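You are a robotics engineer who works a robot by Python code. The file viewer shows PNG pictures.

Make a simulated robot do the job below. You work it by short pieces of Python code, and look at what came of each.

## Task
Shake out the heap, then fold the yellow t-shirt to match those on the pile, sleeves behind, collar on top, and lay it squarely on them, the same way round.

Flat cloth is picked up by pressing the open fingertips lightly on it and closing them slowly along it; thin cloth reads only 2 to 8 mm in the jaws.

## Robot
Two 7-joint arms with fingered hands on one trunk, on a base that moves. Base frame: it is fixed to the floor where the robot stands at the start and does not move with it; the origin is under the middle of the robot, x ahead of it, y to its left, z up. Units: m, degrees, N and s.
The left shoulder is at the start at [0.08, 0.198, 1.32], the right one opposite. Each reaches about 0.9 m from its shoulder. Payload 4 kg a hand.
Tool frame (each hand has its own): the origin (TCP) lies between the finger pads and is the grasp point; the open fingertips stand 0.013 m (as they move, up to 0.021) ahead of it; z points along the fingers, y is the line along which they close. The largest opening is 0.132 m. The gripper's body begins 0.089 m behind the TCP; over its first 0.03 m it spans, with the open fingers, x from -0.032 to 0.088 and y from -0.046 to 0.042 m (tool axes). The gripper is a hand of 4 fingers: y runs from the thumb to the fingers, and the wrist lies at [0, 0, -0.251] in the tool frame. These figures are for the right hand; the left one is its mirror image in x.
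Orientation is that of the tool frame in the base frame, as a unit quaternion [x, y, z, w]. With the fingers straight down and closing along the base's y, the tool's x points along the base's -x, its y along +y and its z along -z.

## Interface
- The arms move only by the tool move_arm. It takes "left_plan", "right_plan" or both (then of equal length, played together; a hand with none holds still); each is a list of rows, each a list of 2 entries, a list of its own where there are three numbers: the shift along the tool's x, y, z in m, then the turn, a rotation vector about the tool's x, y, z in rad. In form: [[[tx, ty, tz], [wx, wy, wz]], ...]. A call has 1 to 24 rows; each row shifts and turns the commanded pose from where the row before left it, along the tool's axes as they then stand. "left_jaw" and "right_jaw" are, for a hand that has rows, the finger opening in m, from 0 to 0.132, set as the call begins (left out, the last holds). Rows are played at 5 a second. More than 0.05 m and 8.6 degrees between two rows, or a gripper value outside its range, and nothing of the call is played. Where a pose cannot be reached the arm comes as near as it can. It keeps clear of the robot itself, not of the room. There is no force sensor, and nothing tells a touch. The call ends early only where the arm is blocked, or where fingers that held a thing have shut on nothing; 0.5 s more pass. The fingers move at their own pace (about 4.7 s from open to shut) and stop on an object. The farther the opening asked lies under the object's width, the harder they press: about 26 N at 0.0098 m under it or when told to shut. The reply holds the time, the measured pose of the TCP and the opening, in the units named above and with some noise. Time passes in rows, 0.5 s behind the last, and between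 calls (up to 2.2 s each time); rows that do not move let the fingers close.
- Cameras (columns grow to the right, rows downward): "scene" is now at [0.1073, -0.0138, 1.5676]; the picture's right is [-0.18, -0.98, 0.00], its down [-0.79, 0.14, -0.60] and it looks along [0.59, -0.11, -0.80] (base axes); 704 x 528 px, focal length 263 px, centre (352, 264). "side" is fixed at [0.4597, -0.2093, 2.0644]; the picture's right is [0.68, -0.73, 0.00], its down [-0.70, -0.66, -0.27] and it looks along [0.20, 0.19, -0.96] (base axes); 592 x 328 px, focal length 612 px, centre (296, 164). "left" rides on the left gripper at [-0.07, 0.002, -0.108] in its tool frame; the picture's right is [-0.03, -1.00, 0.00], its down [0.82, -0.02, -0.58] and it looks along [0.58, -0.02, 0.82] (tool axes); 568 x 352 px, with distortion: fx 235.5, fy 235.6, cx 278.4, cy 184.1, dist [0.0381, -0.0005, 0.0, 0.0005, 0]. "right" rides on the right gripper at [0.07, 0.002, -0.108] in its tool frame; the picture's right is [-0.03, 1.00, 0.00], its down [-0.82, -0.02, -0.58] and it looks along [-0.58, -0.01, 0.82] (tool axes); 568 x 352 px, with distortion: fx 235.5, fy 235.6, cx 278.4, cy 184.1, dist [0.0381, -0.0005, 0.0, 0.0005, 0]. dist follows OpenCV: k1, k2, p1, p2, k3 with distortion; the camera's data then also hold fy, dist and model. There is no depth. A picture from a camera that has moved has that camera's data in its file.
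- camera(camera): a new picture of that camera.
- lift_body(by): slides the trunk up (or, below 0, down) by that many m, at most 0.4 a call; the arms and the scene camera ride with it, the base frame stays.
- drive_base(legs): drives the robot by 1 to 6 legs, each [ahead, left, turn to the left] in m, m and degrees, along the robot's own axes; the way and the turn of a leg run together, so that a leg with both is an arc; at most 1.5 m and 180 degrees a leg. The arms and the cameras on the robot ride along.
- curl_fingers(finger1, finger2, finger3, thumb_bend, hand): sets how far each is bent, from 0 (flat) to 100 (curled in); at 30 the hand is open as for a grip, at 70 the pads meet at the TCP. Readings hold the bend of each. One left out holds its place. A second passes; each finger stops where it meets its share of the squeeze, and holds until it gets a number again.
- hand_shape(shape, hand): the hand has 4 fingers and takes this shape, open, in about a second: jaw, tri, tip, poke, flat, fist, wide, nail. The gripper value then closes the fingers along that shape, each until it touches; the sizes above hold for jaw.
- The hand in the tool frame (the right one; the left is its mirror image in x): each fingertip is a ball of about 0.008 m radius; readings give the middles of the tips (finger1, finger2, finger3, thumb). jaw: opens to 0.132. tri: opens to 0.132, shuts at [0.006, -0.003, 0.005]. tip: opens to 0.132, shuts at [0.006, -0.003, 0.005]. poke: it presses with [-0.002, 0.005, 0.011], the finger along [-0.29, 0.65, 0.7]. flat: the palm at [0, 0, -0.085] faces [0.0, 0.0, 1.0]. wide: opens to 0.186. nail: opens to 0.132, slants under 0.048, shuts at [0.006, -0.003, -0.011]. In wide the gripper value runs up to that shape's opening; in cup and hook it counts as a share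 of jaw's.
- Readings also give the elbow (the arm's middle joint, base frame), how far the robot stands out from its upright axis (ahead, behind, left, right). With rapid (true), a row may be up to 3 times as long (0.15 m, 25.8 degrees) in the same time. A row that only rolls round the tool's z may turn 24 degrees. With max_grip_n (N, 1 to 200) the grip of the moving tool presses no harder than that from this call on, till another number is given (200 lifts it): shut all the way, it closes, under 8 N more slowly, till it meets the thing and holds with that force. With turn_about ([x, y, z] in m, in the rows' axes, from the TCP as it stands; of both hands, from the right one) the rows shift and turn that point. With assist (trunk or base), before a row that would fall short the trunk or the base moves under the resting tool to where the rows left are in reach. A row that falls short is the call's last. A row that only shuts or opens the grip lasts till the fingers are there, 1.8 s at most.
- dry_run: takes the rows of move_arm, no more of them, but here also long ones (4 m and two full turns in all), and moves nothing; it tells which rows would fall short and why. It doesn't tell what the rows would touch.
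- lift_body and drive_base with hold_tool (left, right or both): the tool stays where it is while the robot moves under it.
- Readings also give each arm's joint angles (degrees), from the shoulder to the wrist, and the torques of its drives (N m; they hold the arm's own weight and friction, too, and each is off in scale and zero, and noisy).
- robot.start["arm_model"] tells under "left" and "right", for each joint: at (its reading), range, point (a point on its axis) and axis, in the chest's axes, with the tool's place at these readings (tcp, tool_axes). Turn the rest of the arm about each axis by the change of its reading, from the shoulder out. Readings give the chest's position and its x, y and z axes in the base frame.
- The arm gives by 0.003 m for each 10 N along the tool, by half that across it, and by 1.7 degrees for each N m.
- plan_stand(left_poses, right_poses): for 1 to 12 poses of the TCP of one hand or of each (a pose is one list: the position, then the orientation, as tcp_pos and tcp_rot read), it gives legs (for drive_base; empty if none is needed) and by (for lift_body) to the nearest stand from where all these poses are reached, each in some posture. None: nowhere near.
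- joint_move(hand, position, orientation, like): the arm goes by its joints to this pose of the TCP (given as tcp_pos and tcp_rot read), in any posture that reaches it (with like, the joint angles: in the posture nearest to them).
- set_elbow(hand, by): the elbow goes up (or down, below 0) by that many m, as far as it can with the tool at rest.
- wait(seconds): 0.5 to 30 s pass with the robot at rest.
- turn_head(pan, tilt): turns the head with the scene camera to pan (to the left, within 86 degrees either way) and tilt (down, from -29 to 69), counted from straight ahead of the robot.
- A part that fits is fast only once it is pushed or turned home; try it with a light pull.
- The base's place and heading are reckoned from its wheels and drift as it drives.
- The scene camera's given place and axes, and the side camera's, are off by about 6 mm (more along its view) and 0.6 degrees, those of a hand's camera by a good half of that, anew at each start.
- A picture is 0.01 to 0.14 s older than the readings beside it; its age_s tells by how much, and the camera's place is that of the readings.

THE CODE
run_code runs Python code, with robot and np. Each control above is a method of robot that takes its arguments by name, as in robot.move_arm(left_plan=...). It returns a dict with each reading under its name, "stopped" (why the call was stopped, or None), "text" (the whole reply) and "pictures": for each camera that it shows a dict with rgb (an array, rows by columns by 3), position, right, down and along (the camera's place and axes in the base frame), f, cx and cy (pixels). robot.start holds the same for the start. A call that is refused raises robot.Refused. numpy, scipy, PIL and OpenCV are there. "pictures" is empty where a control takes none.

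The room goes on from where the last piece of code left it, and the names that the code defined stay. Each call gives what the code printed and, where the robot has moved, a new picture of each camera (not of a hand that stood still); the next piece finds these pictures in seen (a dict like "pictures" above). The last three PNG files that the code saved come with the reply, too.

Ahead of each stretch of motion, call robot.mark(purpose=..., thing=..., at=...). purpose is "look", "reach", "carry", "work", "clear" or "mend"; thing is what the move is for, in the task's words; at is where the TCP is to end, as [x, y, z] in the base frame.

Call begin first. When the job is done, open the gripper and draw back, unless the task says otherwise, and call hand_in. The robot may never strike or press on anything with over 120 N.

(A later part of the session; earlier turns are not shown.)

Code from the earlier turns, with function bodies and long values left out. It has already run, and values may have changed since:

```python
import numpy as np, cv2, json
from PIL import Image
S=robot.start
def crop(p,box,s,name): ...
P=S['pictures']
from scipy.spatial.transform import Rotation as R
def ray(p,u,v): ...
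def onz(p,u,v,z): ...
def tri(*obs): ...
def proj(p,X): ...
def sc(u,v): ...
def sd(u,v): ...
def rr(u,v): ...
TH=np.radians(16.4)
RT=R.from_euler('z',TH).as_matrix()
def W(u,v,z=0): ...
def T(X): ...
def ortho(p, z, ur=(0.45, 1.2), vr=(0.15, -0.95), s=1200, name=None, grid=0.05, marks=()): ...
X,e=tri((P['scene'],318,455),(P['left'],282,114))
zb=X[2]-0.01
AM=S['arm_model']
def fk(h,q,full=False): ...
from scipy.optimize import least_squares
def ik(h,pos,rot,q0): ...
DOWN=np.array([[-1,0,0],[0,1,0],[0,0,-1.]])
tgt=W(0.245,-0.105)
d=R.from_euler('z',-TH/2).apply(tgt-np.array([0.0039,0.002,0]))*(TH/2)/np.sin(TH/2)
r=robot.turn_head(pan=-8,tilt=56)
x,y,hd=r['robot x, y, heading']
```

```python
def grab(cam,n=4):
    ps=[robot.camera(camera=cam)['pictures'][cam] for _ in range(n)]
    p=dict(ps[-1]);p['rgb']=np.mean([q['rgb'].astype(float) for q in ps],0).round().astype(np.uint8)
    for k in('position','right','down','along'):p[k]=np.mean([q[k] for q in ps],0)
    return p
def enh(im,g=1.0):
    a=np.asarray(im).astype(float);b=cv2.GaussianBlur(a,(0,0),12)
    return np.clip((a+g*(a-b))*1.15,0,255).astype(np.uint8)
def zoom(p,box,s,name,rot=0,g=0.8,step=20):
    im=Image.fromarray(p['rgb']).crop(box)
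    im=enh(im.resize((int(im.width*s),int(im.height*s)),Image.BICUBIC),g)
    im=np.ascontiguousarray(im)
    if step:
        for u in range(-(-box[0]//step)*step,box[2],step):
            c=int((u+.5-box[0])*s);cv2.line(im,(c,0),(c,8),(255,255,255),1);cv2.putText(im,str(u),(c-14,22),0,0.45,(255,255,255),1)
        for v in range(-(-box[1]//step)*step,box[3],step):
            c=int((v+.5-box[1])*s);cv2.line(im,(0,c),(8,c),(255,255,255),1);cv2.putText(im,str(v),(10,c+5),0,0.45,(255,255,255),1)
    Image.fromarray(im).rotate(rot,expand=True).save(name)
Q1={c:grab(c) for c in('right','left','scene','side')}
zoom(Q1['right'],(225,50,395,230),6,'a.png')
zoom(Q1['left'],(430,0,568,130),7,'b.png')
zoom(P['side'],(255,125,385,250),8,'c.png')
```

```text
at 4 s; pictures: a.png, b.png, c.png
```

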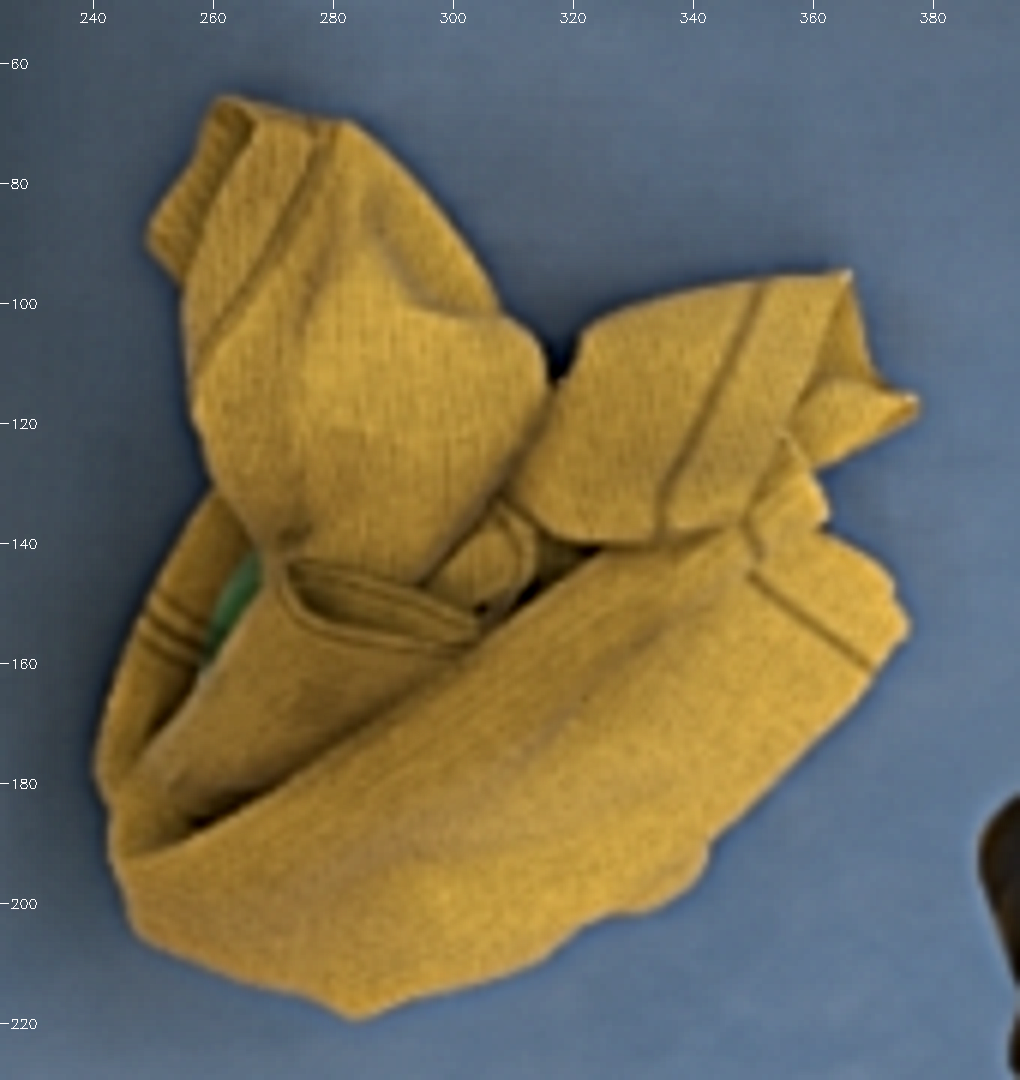

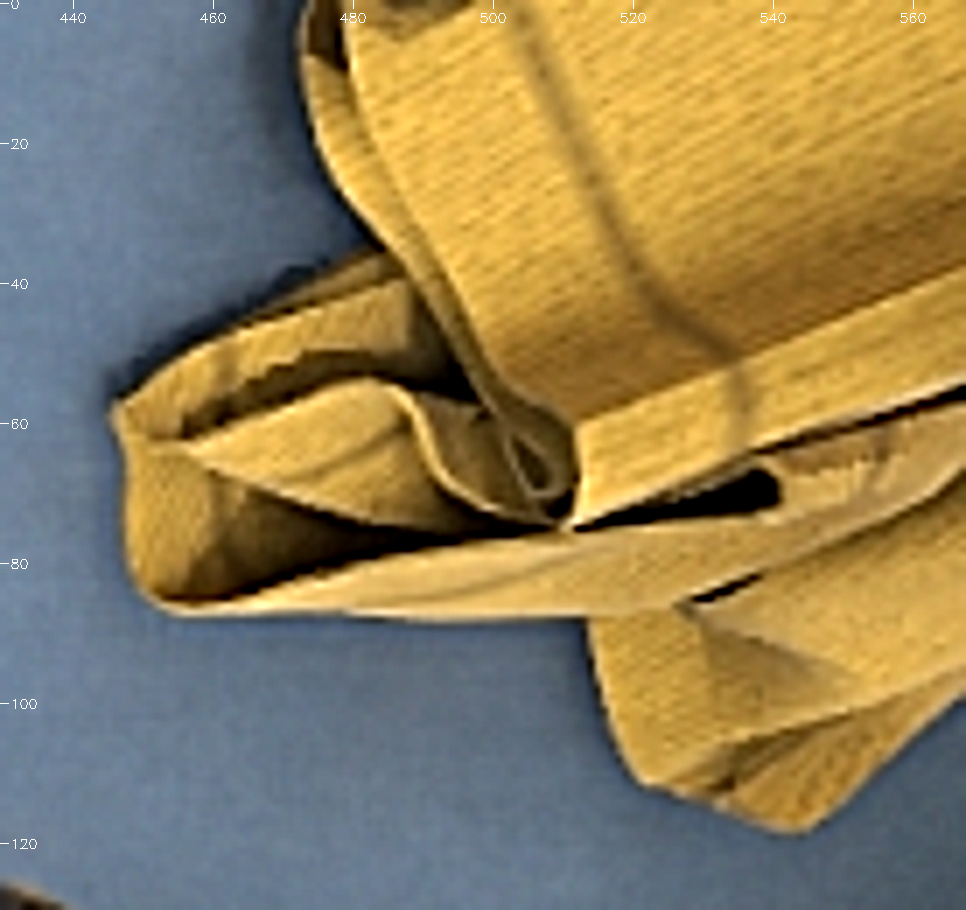

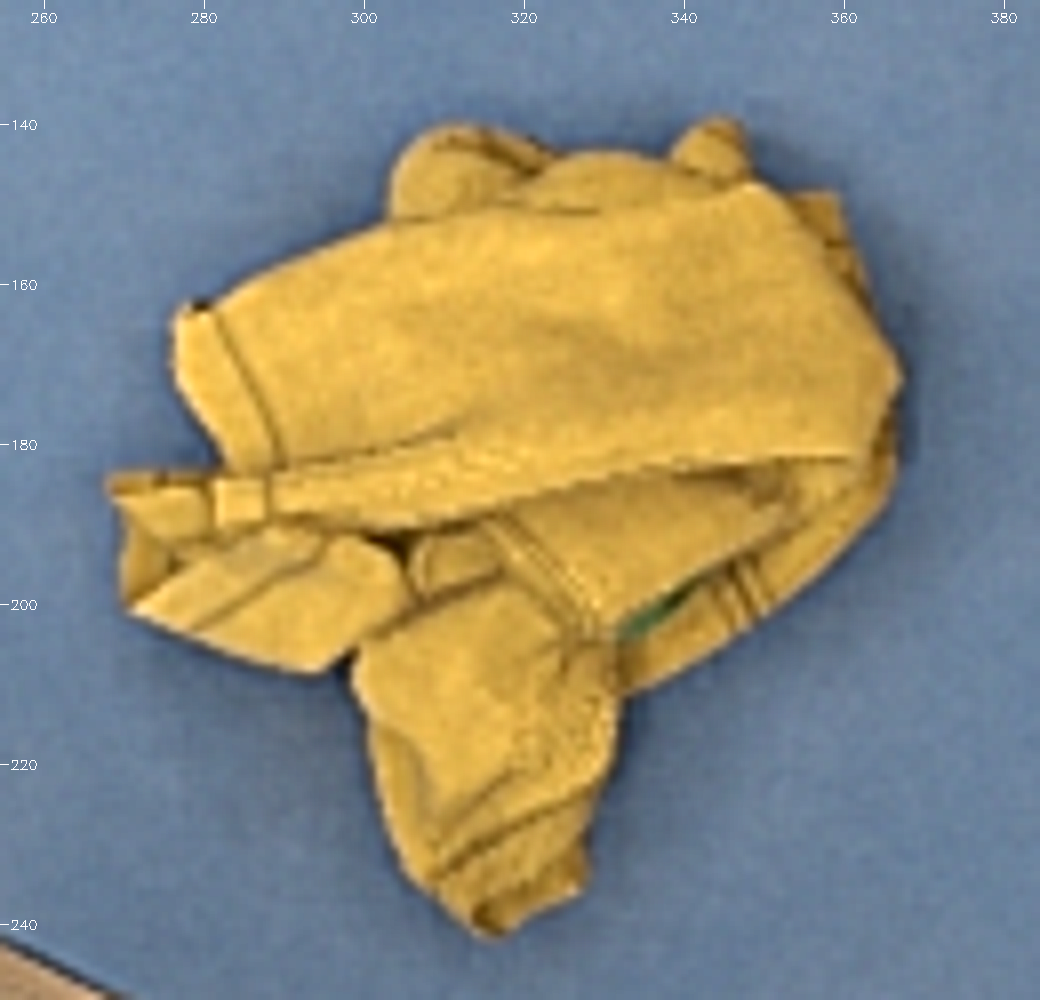

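```python
def tt(*o):
    X,e=tri(*o);return T(X),e
qr,ql,qs,qd=Q1['right'],Q1['left'],Q1['scene'],P['side']
print('cuff tip',tt((qr,262,66),(ql,543,118),(qd,316,241),rr(635,238)))
print('cuff tip (hands)',tt((qr,262,66),(ql,543,118)))
print('hem tip',tt((qr,366,94.5),(ql,453,86),(qd,270.5,200.5),rr(920,233)))
print('hem tip (hands)',tt((qr,366,94.5),(ql,453,86)))
print('hem tip2',tt((qr,377,116),(ql,446,58),(qd,268,185),rr(962,270)))
print('hem tip2 (hands)',tt((qr,377,116),(ql,446,58)))
print('armpit',tt((qr,272,143),(qd,330,204),rr(690,385)))
print('sleeve bulge',tt((qr,314,107),(qd,298.5,210),rr(797,320)))
print('band corner',tt((qr,376,153),(qd,277,164)))
for z in(0.76,0.77,0.78):
    print(z,'front edge',T(onz(ql,330,151.5,z)),T(onz(ql,540,152,z)),T(onz(qr,100,10.5,z)),T(onz(qr,400,1,z)),T(onz(*rr(85,270),z)),T(onz(*rr(950,62),z)))
    print('   left edge',T(onz(ql,293,148,z)),T(onz(ql,298,5,z)),T(onz(qr,558,5,z)),T(onz(qr,480,160,z)))
zoom(qr,(0,0,568,352),2.4,'a.png',step=40);zoom(ql,(0,0,568,352),2.4,'b.png',step=40)
```

```text
cuff tip (array([ 0.5677, -0.2845,  0.7881]), [0.0026, 0.0018, 0.0056, 0.0022])
cuff tip (hands) (array([ 0.5659, -0.2864,  0.7876]), [0.0002, 0.0002])
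hem tip (array([ 0.6032, -0.1593,  0.7868]), [0.0032, 0.0015, 0.0046, 0.0008])
hem tip (hands) (array([ 0.6014, -0.1613,  0.7857]), [0.0007, 0.0007])
hem tip2 (array([ 0.6317, -0.14  ,  0.7869]), [0.0042, 0.0008, 0.0048, 0.0029])
hem tip2 (hands) (array([ 0.6297, -0.1411,  0.7836]), [0.001, 0.001])
armpit (array([ 0.6514, -0.2776,  0.8101]), [0.0004, 0.0032, 0.0029])
sleeve bulge (array([ 0.6081, -0.2242,  0.8147]), [0.0044, 0.0033, 0.0012])
band corner (array([ 0.6854, -0.1301,  0.781 ]), [0.0018, 0.0018])
0.76 front edge [ 0.4993 -0.0372  0.76  ] [ 0.5055 -0.3471  0.76  ] [ 0.5152 -0.4614  0.76  ] [ 0.5125 -0.1356  0.76  ] [ 0.5313 -0.5668  0.76  ] [ 0.5277 -0.1321  0.76  ]
   left edge [0.5037 0.0204 0.76  ] [0.6752 0.0264 0.76  ] [0.5245 0.0302 0.76  ] [0.712  0.0417 0.76  ]
0.77 front edge [ 0.5044 -0.0346  0.77  ] [ 0.5104 -0.335   0.77  ] [ 0.5153 -0.4554  0.77  ] [ 0.5127 -0.1397  0.77  ] [ 0.522  -0.5567  0.77  ] [ 0.5184 -0.1352  0.77  ]
   left edge [0.5086 0.0212 0.77  ] [0.675  0.0271 0.77  ] [0.5243 0.0211 0.77  ] [0.7062 0.0323 0.77  ]
0.78 front edge [ 0.5095 -0.032   0.78  ] [ 0.5153 -0.323   0.78  ] [ 0.5155 -0.4495  0.78  ] [ 0.5129 -0.1437  0.78  ] [ 0.5126 -0.5466  0.78  ] [ 0.5092 -0.1384  0.78  ]
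   left edge [0.5136 0.022  0.78  ] [0.6747 0.0277 0.78  ] [0.5242 0.0121 0.78  ] [0.7003 0.0228 0.78  ]
at 4 s; pictures: a.png, b.png
```

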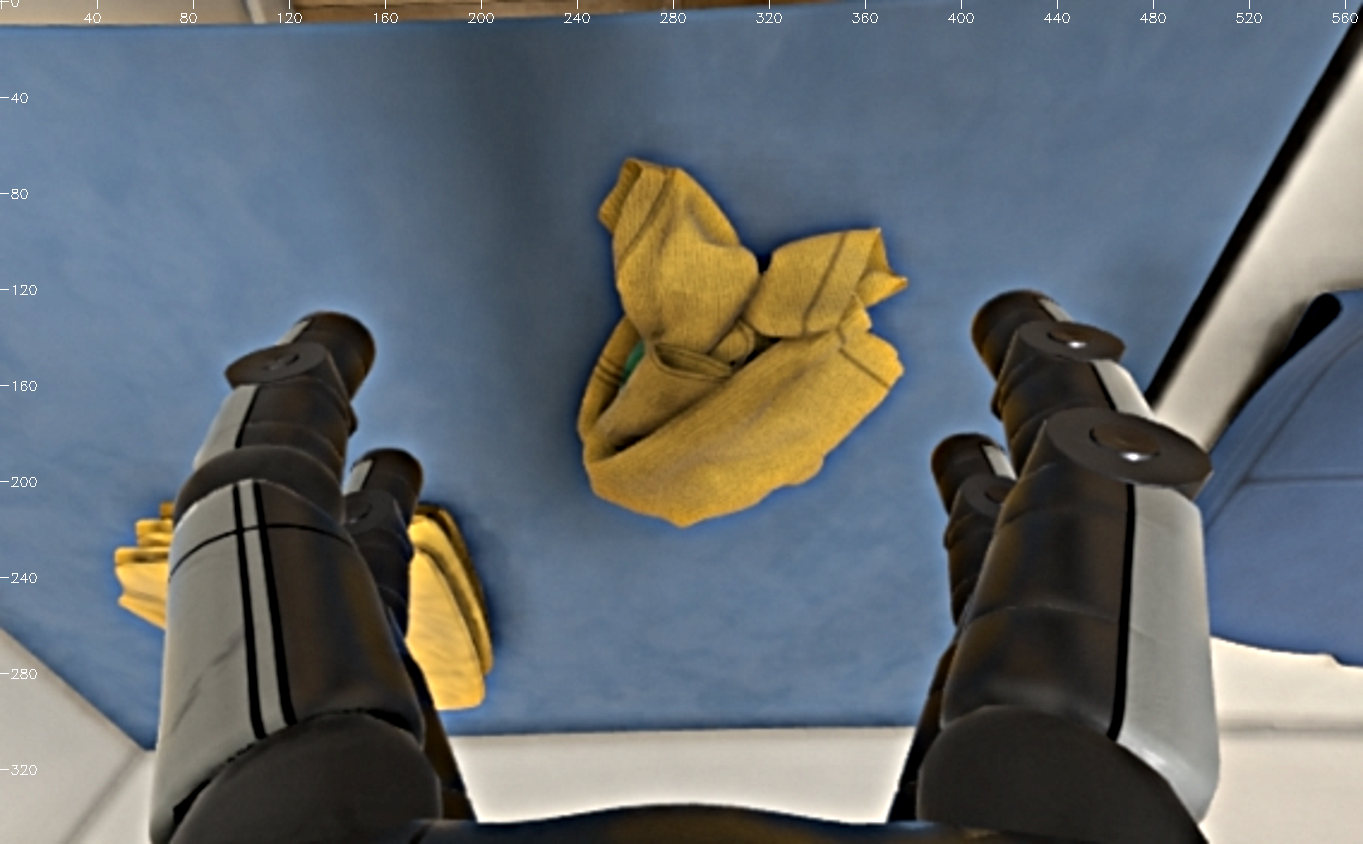

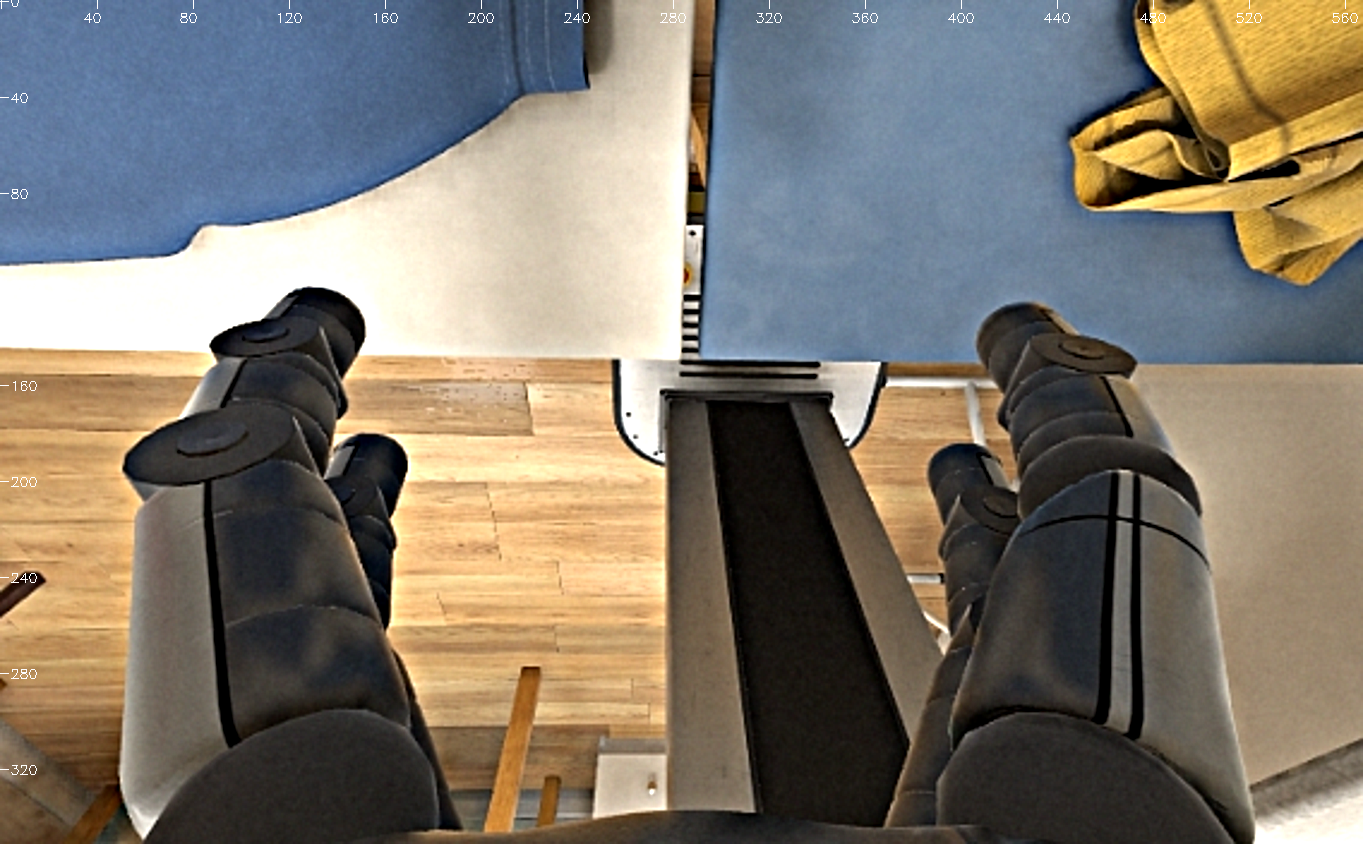

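```python
from scipy.interpolate import CubicSpline,PchipInterpolator
from scipy.spatial.transform import Slerp
ZT=0.775
def Rz(a): return R.from_euler('z',a,degrees=True).as_matrix()
def Ry(a): return R.from_euler('y',a,degrees=True).as_matrix()
def ori(yaw=0,tilt=0,az=0):
    # table axes; fingers lean by tilt toward azimuth az; yaw 0 closes along v
    return Rz(az)@Ry(-tilt)@Rz(yaw-az)@DOWN
last=r;CMD={}
def meas(h,rr_=None):
    rr_=rr_ or last
    return T(rr_[h+'_tcp_pos']),RT.T@R.from_quat(rr_[h+'_tcp_rot']).as_matrix()
def sync(*hs):
    for h in hs or('left','right'):CMD[h]=meas(h)
sync()
def tips(h):
    p,m=meas(h);return np.array(last[h+'_fingertips'])@m.T+p
def status(hs=('left','right')):
    print('t',last['time_s'],'stopped',last['stopped'],'chest',T(last['chest position']))
    for h in hs:
        p,m=meas(h)
        print(h,p,'err',(p-CMD[h][0]).round(4),'ang',round(np.degrees(np.linalg.norm(R.from_matrix(m@CMD[h][1].T).as_rotvec())),1),'jaw',last[h+'_gripper_width'],'q',last[h+'_joint angles'])
def sample(h,wps,ts,s):
    ps=np.array([CMD[h][0]]+[w[0] for w in wps],float);ms=[CMD[h][1]]
    for w in wps: ms.append(ms[-1] if w[1] is None else w[1])
    pos=PchipInterpolator(ts,ps)(s);rot=Slerp(ts,R.from_matrix(np.array(ms)))(s).as_matrix()
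    return list(zip(pos,rot))
def torows(h,poses):
    p,m=CMD[h];rows=[]
    for q,n in poses:
        n=m if n is None else n
        rows.append([(m.T@(np.asarray(q)-p)).tolist(),R.from_matrix(m.T@n).as_rotvec().tolist()]);p,m=np.asarray(q,float),n
    return rows,(p,m)
def plan(left=None,right=None,speed=0.16,wspeed=36,n=None,ease=0.6,ts=None):
    H={h:w for h,w in(('left',left),('right',right)) if w}
    k=len(next(iter(H.values())));d=np.full(k,1e-3)
    for h,w in H.items():
        p,m=CMD[h]
        for i,(q,nn) in enumerate(w):
            nn=m if nn is None else nn
            d[i]=max(d[i],np.linalg.norm(np.asarray(q)-p)/speed,np.degrees(np.linalg.norm(R.from_matrix(m.T@nn).as_rotvec()))/wspeed);p,m=np.asarray(q,float),nn
    if ts is None: ts=np.r_[0,np.cumsum(d)]/d.sum()
    n=n or max(2,int(np.ceil(d.sum()*5)))
    while True:
        x=np.arange(1,n+1)/n;s=np.clip((1-ease)*x+ease*(3*x*x-2*x**3),0,1)*ts[-1]
        out={h:sample(h,w,ts,s) for h,w in H.items()}
        if all(np.linalg.norm(a)<0.049 and np.linalg.norm(b)<0.148 for h in H for a,b in torows(h,out[h])[0]):return out
        n+=1
def check(out):
    cp=T(last['chest position']);ca=RT.T@np.array(last['chest axes']).T
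    for h,ps in out.items():
        q=np.array(last[h+'_joint angles'],float);bad=[];mx=0
        for i,(p,m) in enumerate(ps):
            q2,e,a=ik(h,ca.T@(p-cp),ca.T@m,q);mx=max(mx,np.abs(q2-q).max());q=q2
            if e>0.002 or a>1:bad.append((i,round(e,3),round(a,1)))
        print(h,len(ps),'rows; end q',q.round(0),'maxstep',round(mx),'bad',bad)
def dry(out):
    kw={h+'_plan':torows(h,ps[:24])[0] for h,ps in out.items()}
    print(robot.dry_run(**kw)['text'])
def play(out,lj=None,rj=None,quiet=False,**kw):
    global last
    n=len(next(iter(out.values())));k=-(-n//24);step=-(-n//k)
    for i in range(0,n,step):
        a=dict(kw);ends={}
        for h,ps in out.items():a[h+'_plan'],ends[h]=torows(h,ps[i:i+step])
        if i==0:
            if lj is not None:a['left_jaw']=lj
            if rj is not None:a['right_jaw']=rj
        last=robot.move_arm(**a);CMD.update(ends)
        if last['stopped']:print('STOPPED',last['text']);break
    if not quiet:status(tuple(out))
    return last
def mark(purpose,thing,p): robot.mark(purpose=purpose,thing=thing,at=W(*p).tolist())
o=plan(right=[((0.597,-0.270,0.855),ori(10))])
check(o);dry(o)
mark('reach','yellow t-shirt (sleeve)',(0.597,-0.270,0.795))
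play(o,rj=0.095);print(last['right_fingertips'],last['right_bend'])
Q2=grab('right');zoom(Q2,(0,0,568,352),2.4,'a.png',step=40)
```

```text
right 4 rows; end q [ -6. -41.  61.  88. 128. 138.  34.] maxstep 12 bad []
every row is in reach
right fingertips at the last pose, as now bent (base frame): [[0.6, -0.032, 0.85], [0.632, -0.016, 0.85], [0.698, -0.149, 0.85], [0.666, -0.165, 0.85]]
t 4.9 stopped None chest [ 0.2375 -0.1057  1.3171]
right [ 0.5971 -0.2702  0.8549] err [ 0.0001 -0.0002 -0.0001] ang 0.2 jaw 0.0922 q [-6.3, -41.8, 61.8, 88.1, 127.7, 138.1, 34.0]
[[0.0182, 0.0546, 0.0048], [-0.0185, 0.0557, 0.0049], [-0.0183, -0.055, 0.0058], [0.0184, -0.056, 0.005]] [42.0, 42.0, 42.0, 42.0]
at 5 s; pictures: scene, right, side, a.png
```

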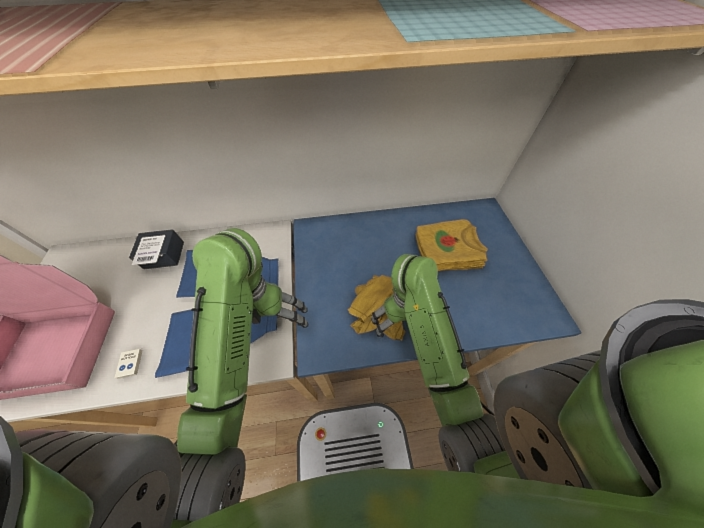

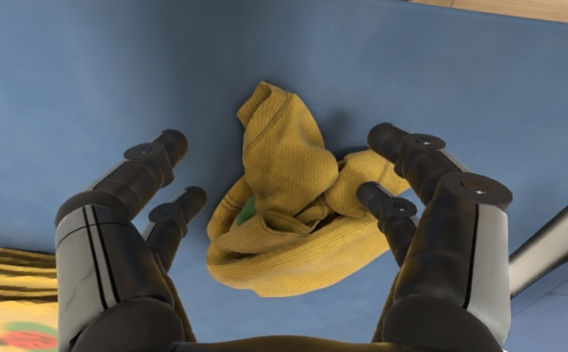

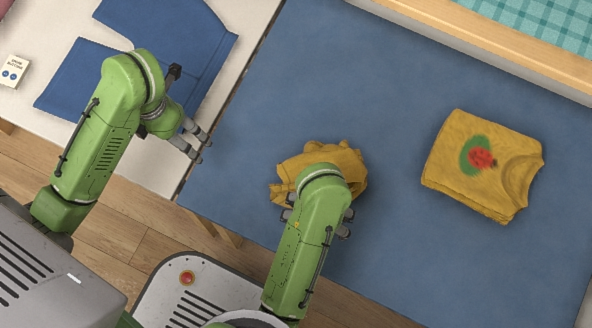

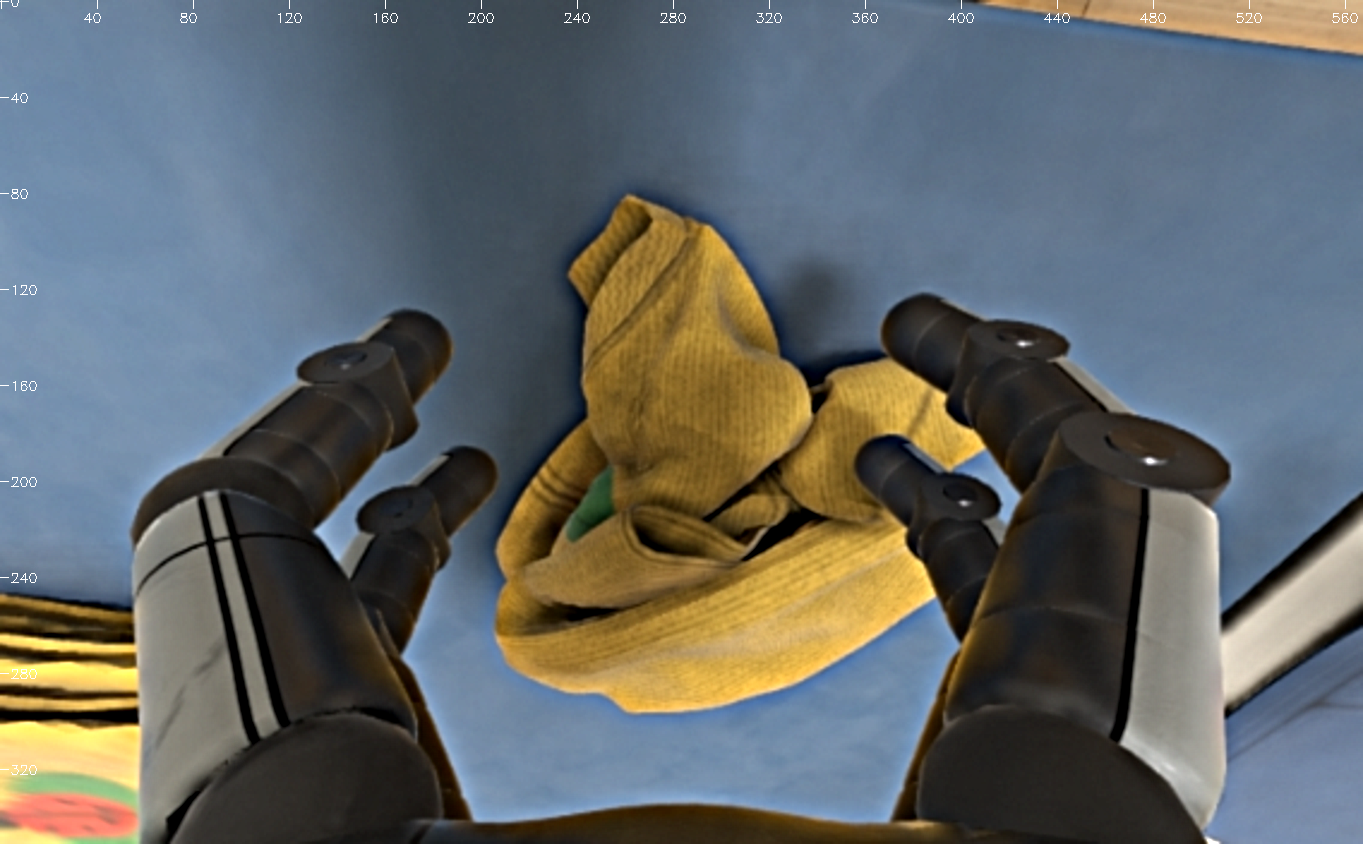

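```python
def overlay(p,pts,box,s,name,g=0.8,step=20):
    zoom(p,box,s,name,g=g,step=step);im=np.array(Image.open(name))
    for X in pts:
        u,v=proj(p,W(*X));cv2.circle(im,(int((u+.5-box[0])*s),int((v+.5-box[1])*s)),7,(255,0,255),2)
    Image.fromarray(im).save(name)
def tipsat(p,m,op):
    y=op/2+0.008
    return np.array([[.018,y,.005],[-.018,y,.005],[-.018,-y,.005],[.018,-y,.005]])@m.T+np.array(p)
print(tt((Q2,261,81),(qr,262,66),(ql,543,118)),tt((Q2,236,113),(qr,249,89)),tt((Q2,334,165),(qr,314,108)))
pts=np.r_[tipsat((0.592,-0.274,0.792),ori(10),0.092),tipsat((0.592,-0.274,0.792),ori(10),0.0)]
overlay(Q2,pts,(180,60,420,300),4.5,'a.png')
print(tt((ql,470,195),(ql,470,195)) if 0 else '')
for z in(0.77,0.775,0.78):print(z,T(onz(Q2,420,1.5,z)),T(onz(Q2,560,22,z)))
```

```text
(array([ 0.566 , -0.2869,  0.7873]), [0.0007, 0.0004, 0.0005]) (array([ 0.589 , -0.3029,  0.7938]), [0.0001, 0.0001]) (array([ 0.6052, -0.2293,  0.8206]), [0.0011, 0.0011])

0.77 [ 0.5095 -0.1928  0.77  ] [ 0.5087 -0.0987  0.77  ]
0.775 [ 0.51   -0.1951  0.775 ] [ 0.5093 -0.1034  0.775 ]
0.78 [ 0.5105 -0.1974  0.78  ] [ 0.5098 -0.1082  0.78  ]
at 5 s; pictures: a.png
```

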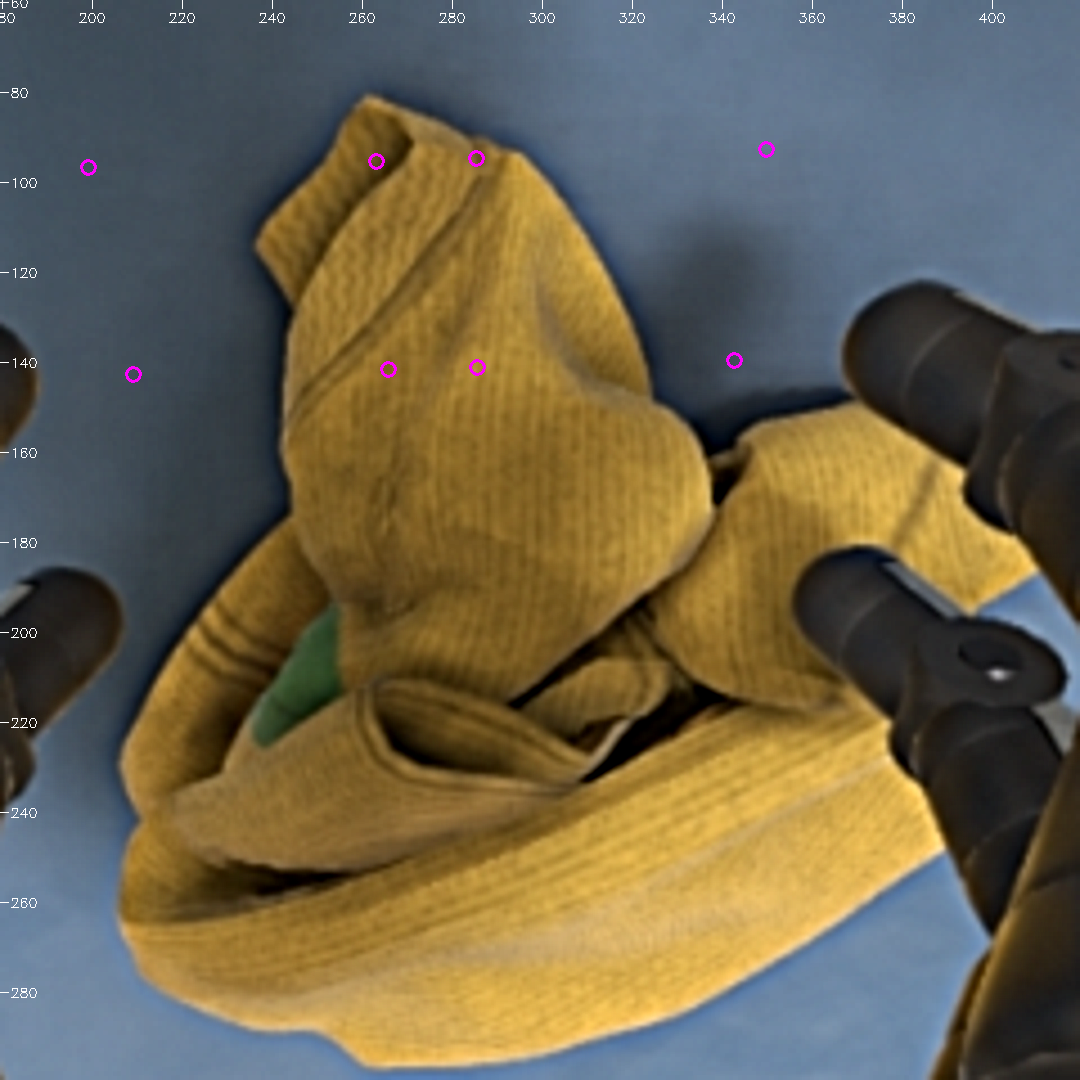

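```python
def hold(hs,n=1): return {h:[CMD[h]]*n for h in hs}
def cat(*os): return {h:sum((o[h] for o in os),[]) for h in os[0]}
mark('reach','yellow t-shirt (sleeve)',(0.595,-0.275,0.791))
play(plan(right=[((0.595,-0.275,0.791),ori(10))],speed=0.1))
print(tips('right'),last['right_joint torques'])
play(hold(['right'],10),rj=0.0)
print(tips('right'),last['right_bend'],last['right_joint torques'])
o=plan(right=[((0.60,-0.27,0.92),ori(15,5,50)),((0.62,-0.23,1.12),ori(45,35,60)),((0.62,-0.20,1.33),ori(65,65,65))],speed=0.2)
check(o);dry(o)
```

```text
t 6.2 stopped None chest [ 0.2366 -0.1051  1.3173]
right [ 0.5958 -0.2746  0.7936] err [0.0008 0.0004 0.0026] ang 0.3 jaw 0.0916 q [-5.4, -36.5, 49.2, 87.6, 136.8, 124.2, 42.3]
[[ 0.5684 -0.2223  0.7881]
 [ 0.6034 -0.2165  0.7885]
 [ 0.6234 -0.3256  0.7878]
 [ 0.5874 -0.3329  0.7885]] [0.53, 1.42, 6.91, 5.76, -0.02, -0.14, -0.04]
t 13.2 stopped None chest [ 0.2368 -0.105   1.3172]
right [ 0.5963 -0.2741  0.795 ] err [0.0013 0.0009 0.004 ] ang 0.4 jaw 0.0 q [-5.3, -36.6, 49.4, 87.6, 136.7, 124.6, 42.0]
[[ 0.5768 -0.266   0.789 ]
 [ 0.6134 -0.2624  0.7887]
 [ 0.6156 -0.2796  0.7895]
 [ 0.5799 -0.2825  0.7891]] [68.0, 69.0, 70.0, 70.0] [0.34, 0.4, 6.07, 4.7, -0.35, -0.25, 0.01]
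right 16 rows; end q [ 11. -20.  95.  99. 164. 164.   3.] maxstep 10 bad [(9, np.float64(0.005), np.float64(2.2)), (10, np.float64(0.006), np.float64(3.0)), (11, np.float64(0.01), np.float64(3.3)), (12, np.float64(0.018), np.float64(6.6)), (13, np.float64(0.025), np.float64(10.0)), (14, np.float64(0.03), np.float64(12.5)), (15, np.float64(0.033), np.float64(14.2))]
right hand would fall short: row 8, 9, 10, 11, 12, 13 (row 8: the arm would meet the robot's body; short by 0.017 m and 4.0 degrees; another posture of the arm reaches the last pose; with assist the robot looks for a place from which the rows are in reach)
right fingertips at the last pose, as now bent (base frame): [[0.639, -0.018, 1.312], [0.644, -0.003, 1.344], [0.661, -0.005, 1.344], [0.655, -0.02, 1.312]]
at 13 s; pictures: scene, right, side
```

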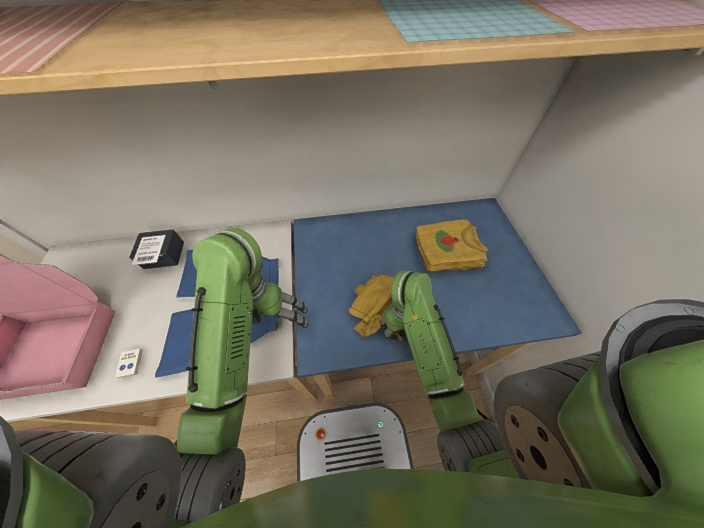

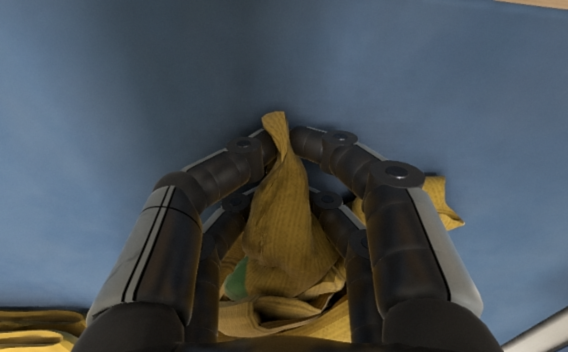

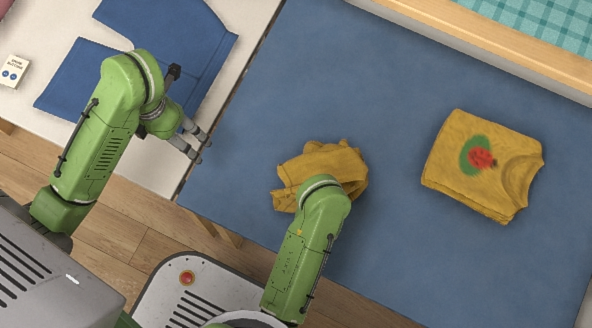

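```python
ZT=0.780
for z in(1.39,1.40,1.41,1.42):print(z,T(onz(Q1['scene'],352,72,z)),T(onz(P['side'],500,66,z)))
for (u,v,az,tl) in[(0.68,-0.2,30,80),(0.68,-0.2,45,85),(0.68,-0.22,20,85),(0.69,-0.24,35,75),(0.66,-0.2,55,90)]:
    o=plan(right=[((0.615,-0.27,0.92),ori(12,12,az)),((0.66,-0.24,1.12),ori((10+az)/2+5,tl*0.6,az)),((u,v,1.33),ori(az,tl,az))],speed=0.2)
    print(u,v,az,tl);check(o);dry(o)
```

```text
1.39 [ 0.8147 -0.1795  1.39  ] [ 0.7706 -0.4092  1.39  ]
1.4 [ 0.7875 -0.1758  1.4   ] [ 0.7648 -0.408   1.4   ]
1.41 [ 0.7603 -0.1722  1.41  ] [ 0.759  -0.4069  1.41  ]
1.42 [ 0.7331 -0.1685  1.42  ] [ 0.7533 -0.4057  1.42  ]
0.68 -0.2 30 80
right 16 rows; end q [  8.  14.  34. 146. 164. 144.  42.] maxstep 13 bad []
every row is in reach
right fingertips at the last pose, as now bent (base frame): [[0.702, 0.01, 1.312], [0.708, 0.013, 1.347], [0.721, 0.0, 1.347], [0.714, -0.001, 1.312]]
0.68 -0.2 45 85
right 17 rows; end q [ 10.  29.  24. 147. 164. 157.  36.] maxstep 33 bad [(11, np.float64(0.004), np.float64(3.9)), (12, np.float64(0.007), np.float64(6.6)), (13, np.float64(0.01), np.float64(8.7)), (14, np.float64(0.013), np.float64(10.2)), (15, np.float64(0.016), np.float64(11.1)), (16, np.float64(0.017), np.float64(11.7))]
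right hand would fall short: row 12, 13, 14, 15, 16 (row 12: joint 4, 5, 6 at its end (1 is at the shoulder); short by 0.038 m and 8.0 degrees; another posture of the arm reaches the last pose; with assist the robot looks for a place from which the rows are in reach)
right fingertips at the last pose, as now bent (base frame): [[0.7, 0.009, 1.312], [0.704, 0.011, 1.348], [0.719, 0.002, 1.348], [0.714, 0.002, 1.312]]
0.68 -0.22 20 85
right 16 rows; end q [  2. -18.  56. 139. 164. 114.  52.] maxstep 8 bad []
every row is in reach
right fingertips at the last pose, as now bent (base frame): [[0.711, -0.008, 1.312], [0.714, -0.008, 1.348], [0.725, -0.022, 1.348], [0.72, -0.021, 1.312]]
0.69 -0.24 35 75
right 15 rows; end q [ 20.  34.  18. 147. 164. 164.  32.] maxstep 21 bad [(12, np.float64(0.002), np.float64(1.1)), (13, np.float64(0.004), np.float64(2.4)), (14, np.float64(0.005), np.float64(3.3))]
right hand would fall short: row 13, 14 (row 13: joint 5, 6 at its end (1 is at the shoulder); short by 0.015 m and 2.0 degrees; another posture of the arm reaches the last pose; with assist the robot looks for a place from which the rows are in reach)
right fingertips at the last pose, as now bent (base frame): [[0.721, -0.028, 1.312], [0.729, -0.022, 1.346], [0.743, -0.033, 1.346], [0.734, -0.038, 1.312]]
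0.66 -0.2 55 90
right 18 rows; end q [ 10.  31.  25. 147. 164. 164.  34.] maxstep 21 bad [(10, np.float64(0.002), np.float64(3.2)), (11, np.float64(0.009), np.float64(8.2)), (12, np.float64(0.017), np.float64(11.8)), (13, np.float64(0.021), np.float64(14.6)), (14, np.float64(0.025), np.float64(16.7)), (15, np.float64(0.028), np.float64(18.3)), (16, np.float64(0.03), np.float64(19.5)), (17, np.float64(0.031), np.float64(20.3))]
right hand would fall short: row 11, 12, 13, 14, 15, 16, 17 (row 11: joint 5, 6 at its end (1 is at the shoulder); short by 0.011 m and 4.0 degrees; another posture of the arm reaches the last pose; with assist the robot looks for a place from which the rows are in reach)
right fingertips at the last pose, as now bent (base frame): [[0.681, 0.003, 1.312], [0.683, 0.003, 1.348], [0.7, -0.003, 1.348], [0.696, -0.002, 1.312]]
at 13 s; pictures: scene, side
```

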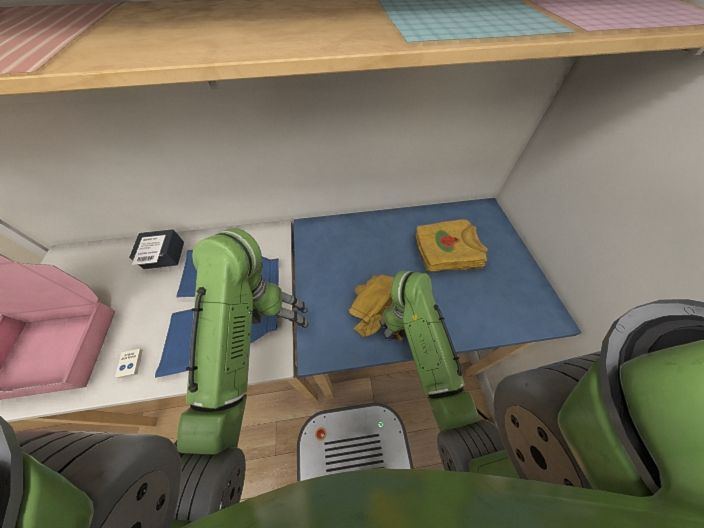

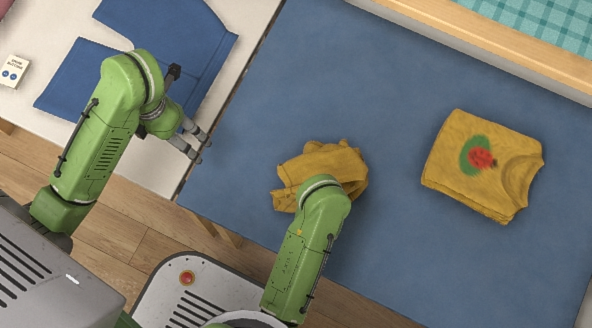

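```python
az,tl=20,85
o=plan(right=[((0.615,-0.27,0.92),ori(12,12,az)),((0.66,-0.24,1.12),ori(20,tl*0.6,az)),((0.68,-0.22,1.32),ori(az,tl,az))],speed=0.18)
mark('work','yellow t-shirt (lift to shake out)',(0.68,-0.22,1.32))
play(o);print(last['right_bend'])
```

```text
t 17.5 stopped None chest [ 0.2379 -0.1057  1.3161]
right [ 0.6797 -0.2191  1.3205] err [-0.0003  0.0009  0.0005] ang 0.1 jaw 0.0 q [0.9, -16.5, 51.6, 142.8, 163.2, 113.6, 51.8]
[68.0, 69.0, 70.0, 70.0]
at 18 s; pictures: scene, right, side
```

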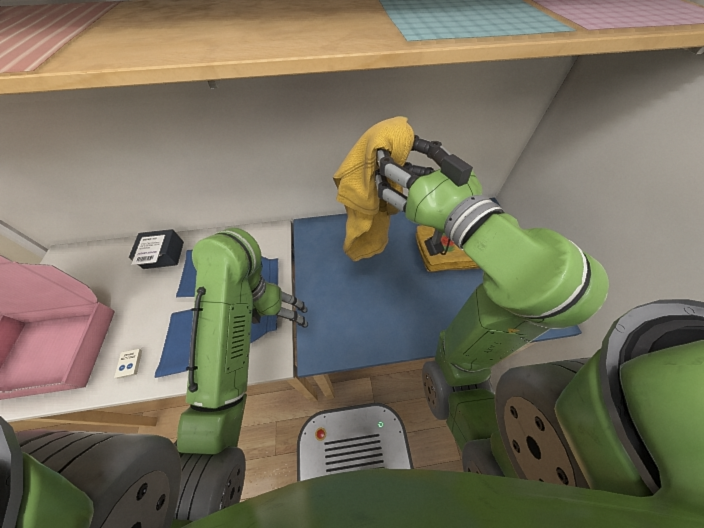

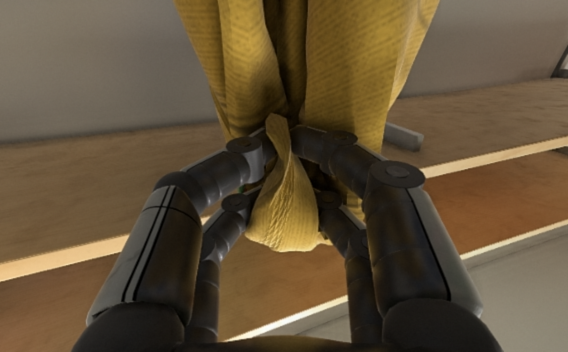

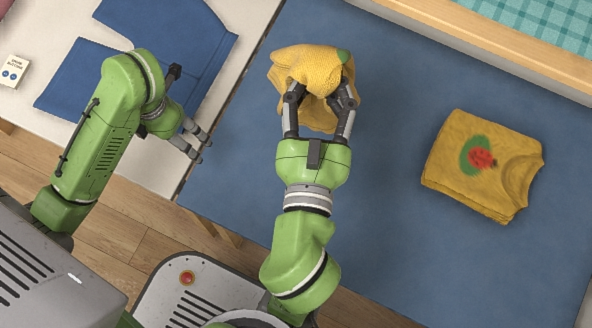

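```python
Q3={c:grab(c) for c in('right','scene','side')}
zoom(Q3['scene'],(310,100,470,280),6,'a.png')
zoom(Q3['side'],(250,25,390,150),7,'b.png')
zoom(Q3['right'],(140,0,460,280),3.5,'c.png')
print(tt((Q3['scene'],355,260),(Q3['side'],330,132)))
```

```text
(array([ 0.7712, -0.1997,  0.9152]), [0.0189, 0.0189])
at 19 s; pictures: a.png, b.png, c.png
```

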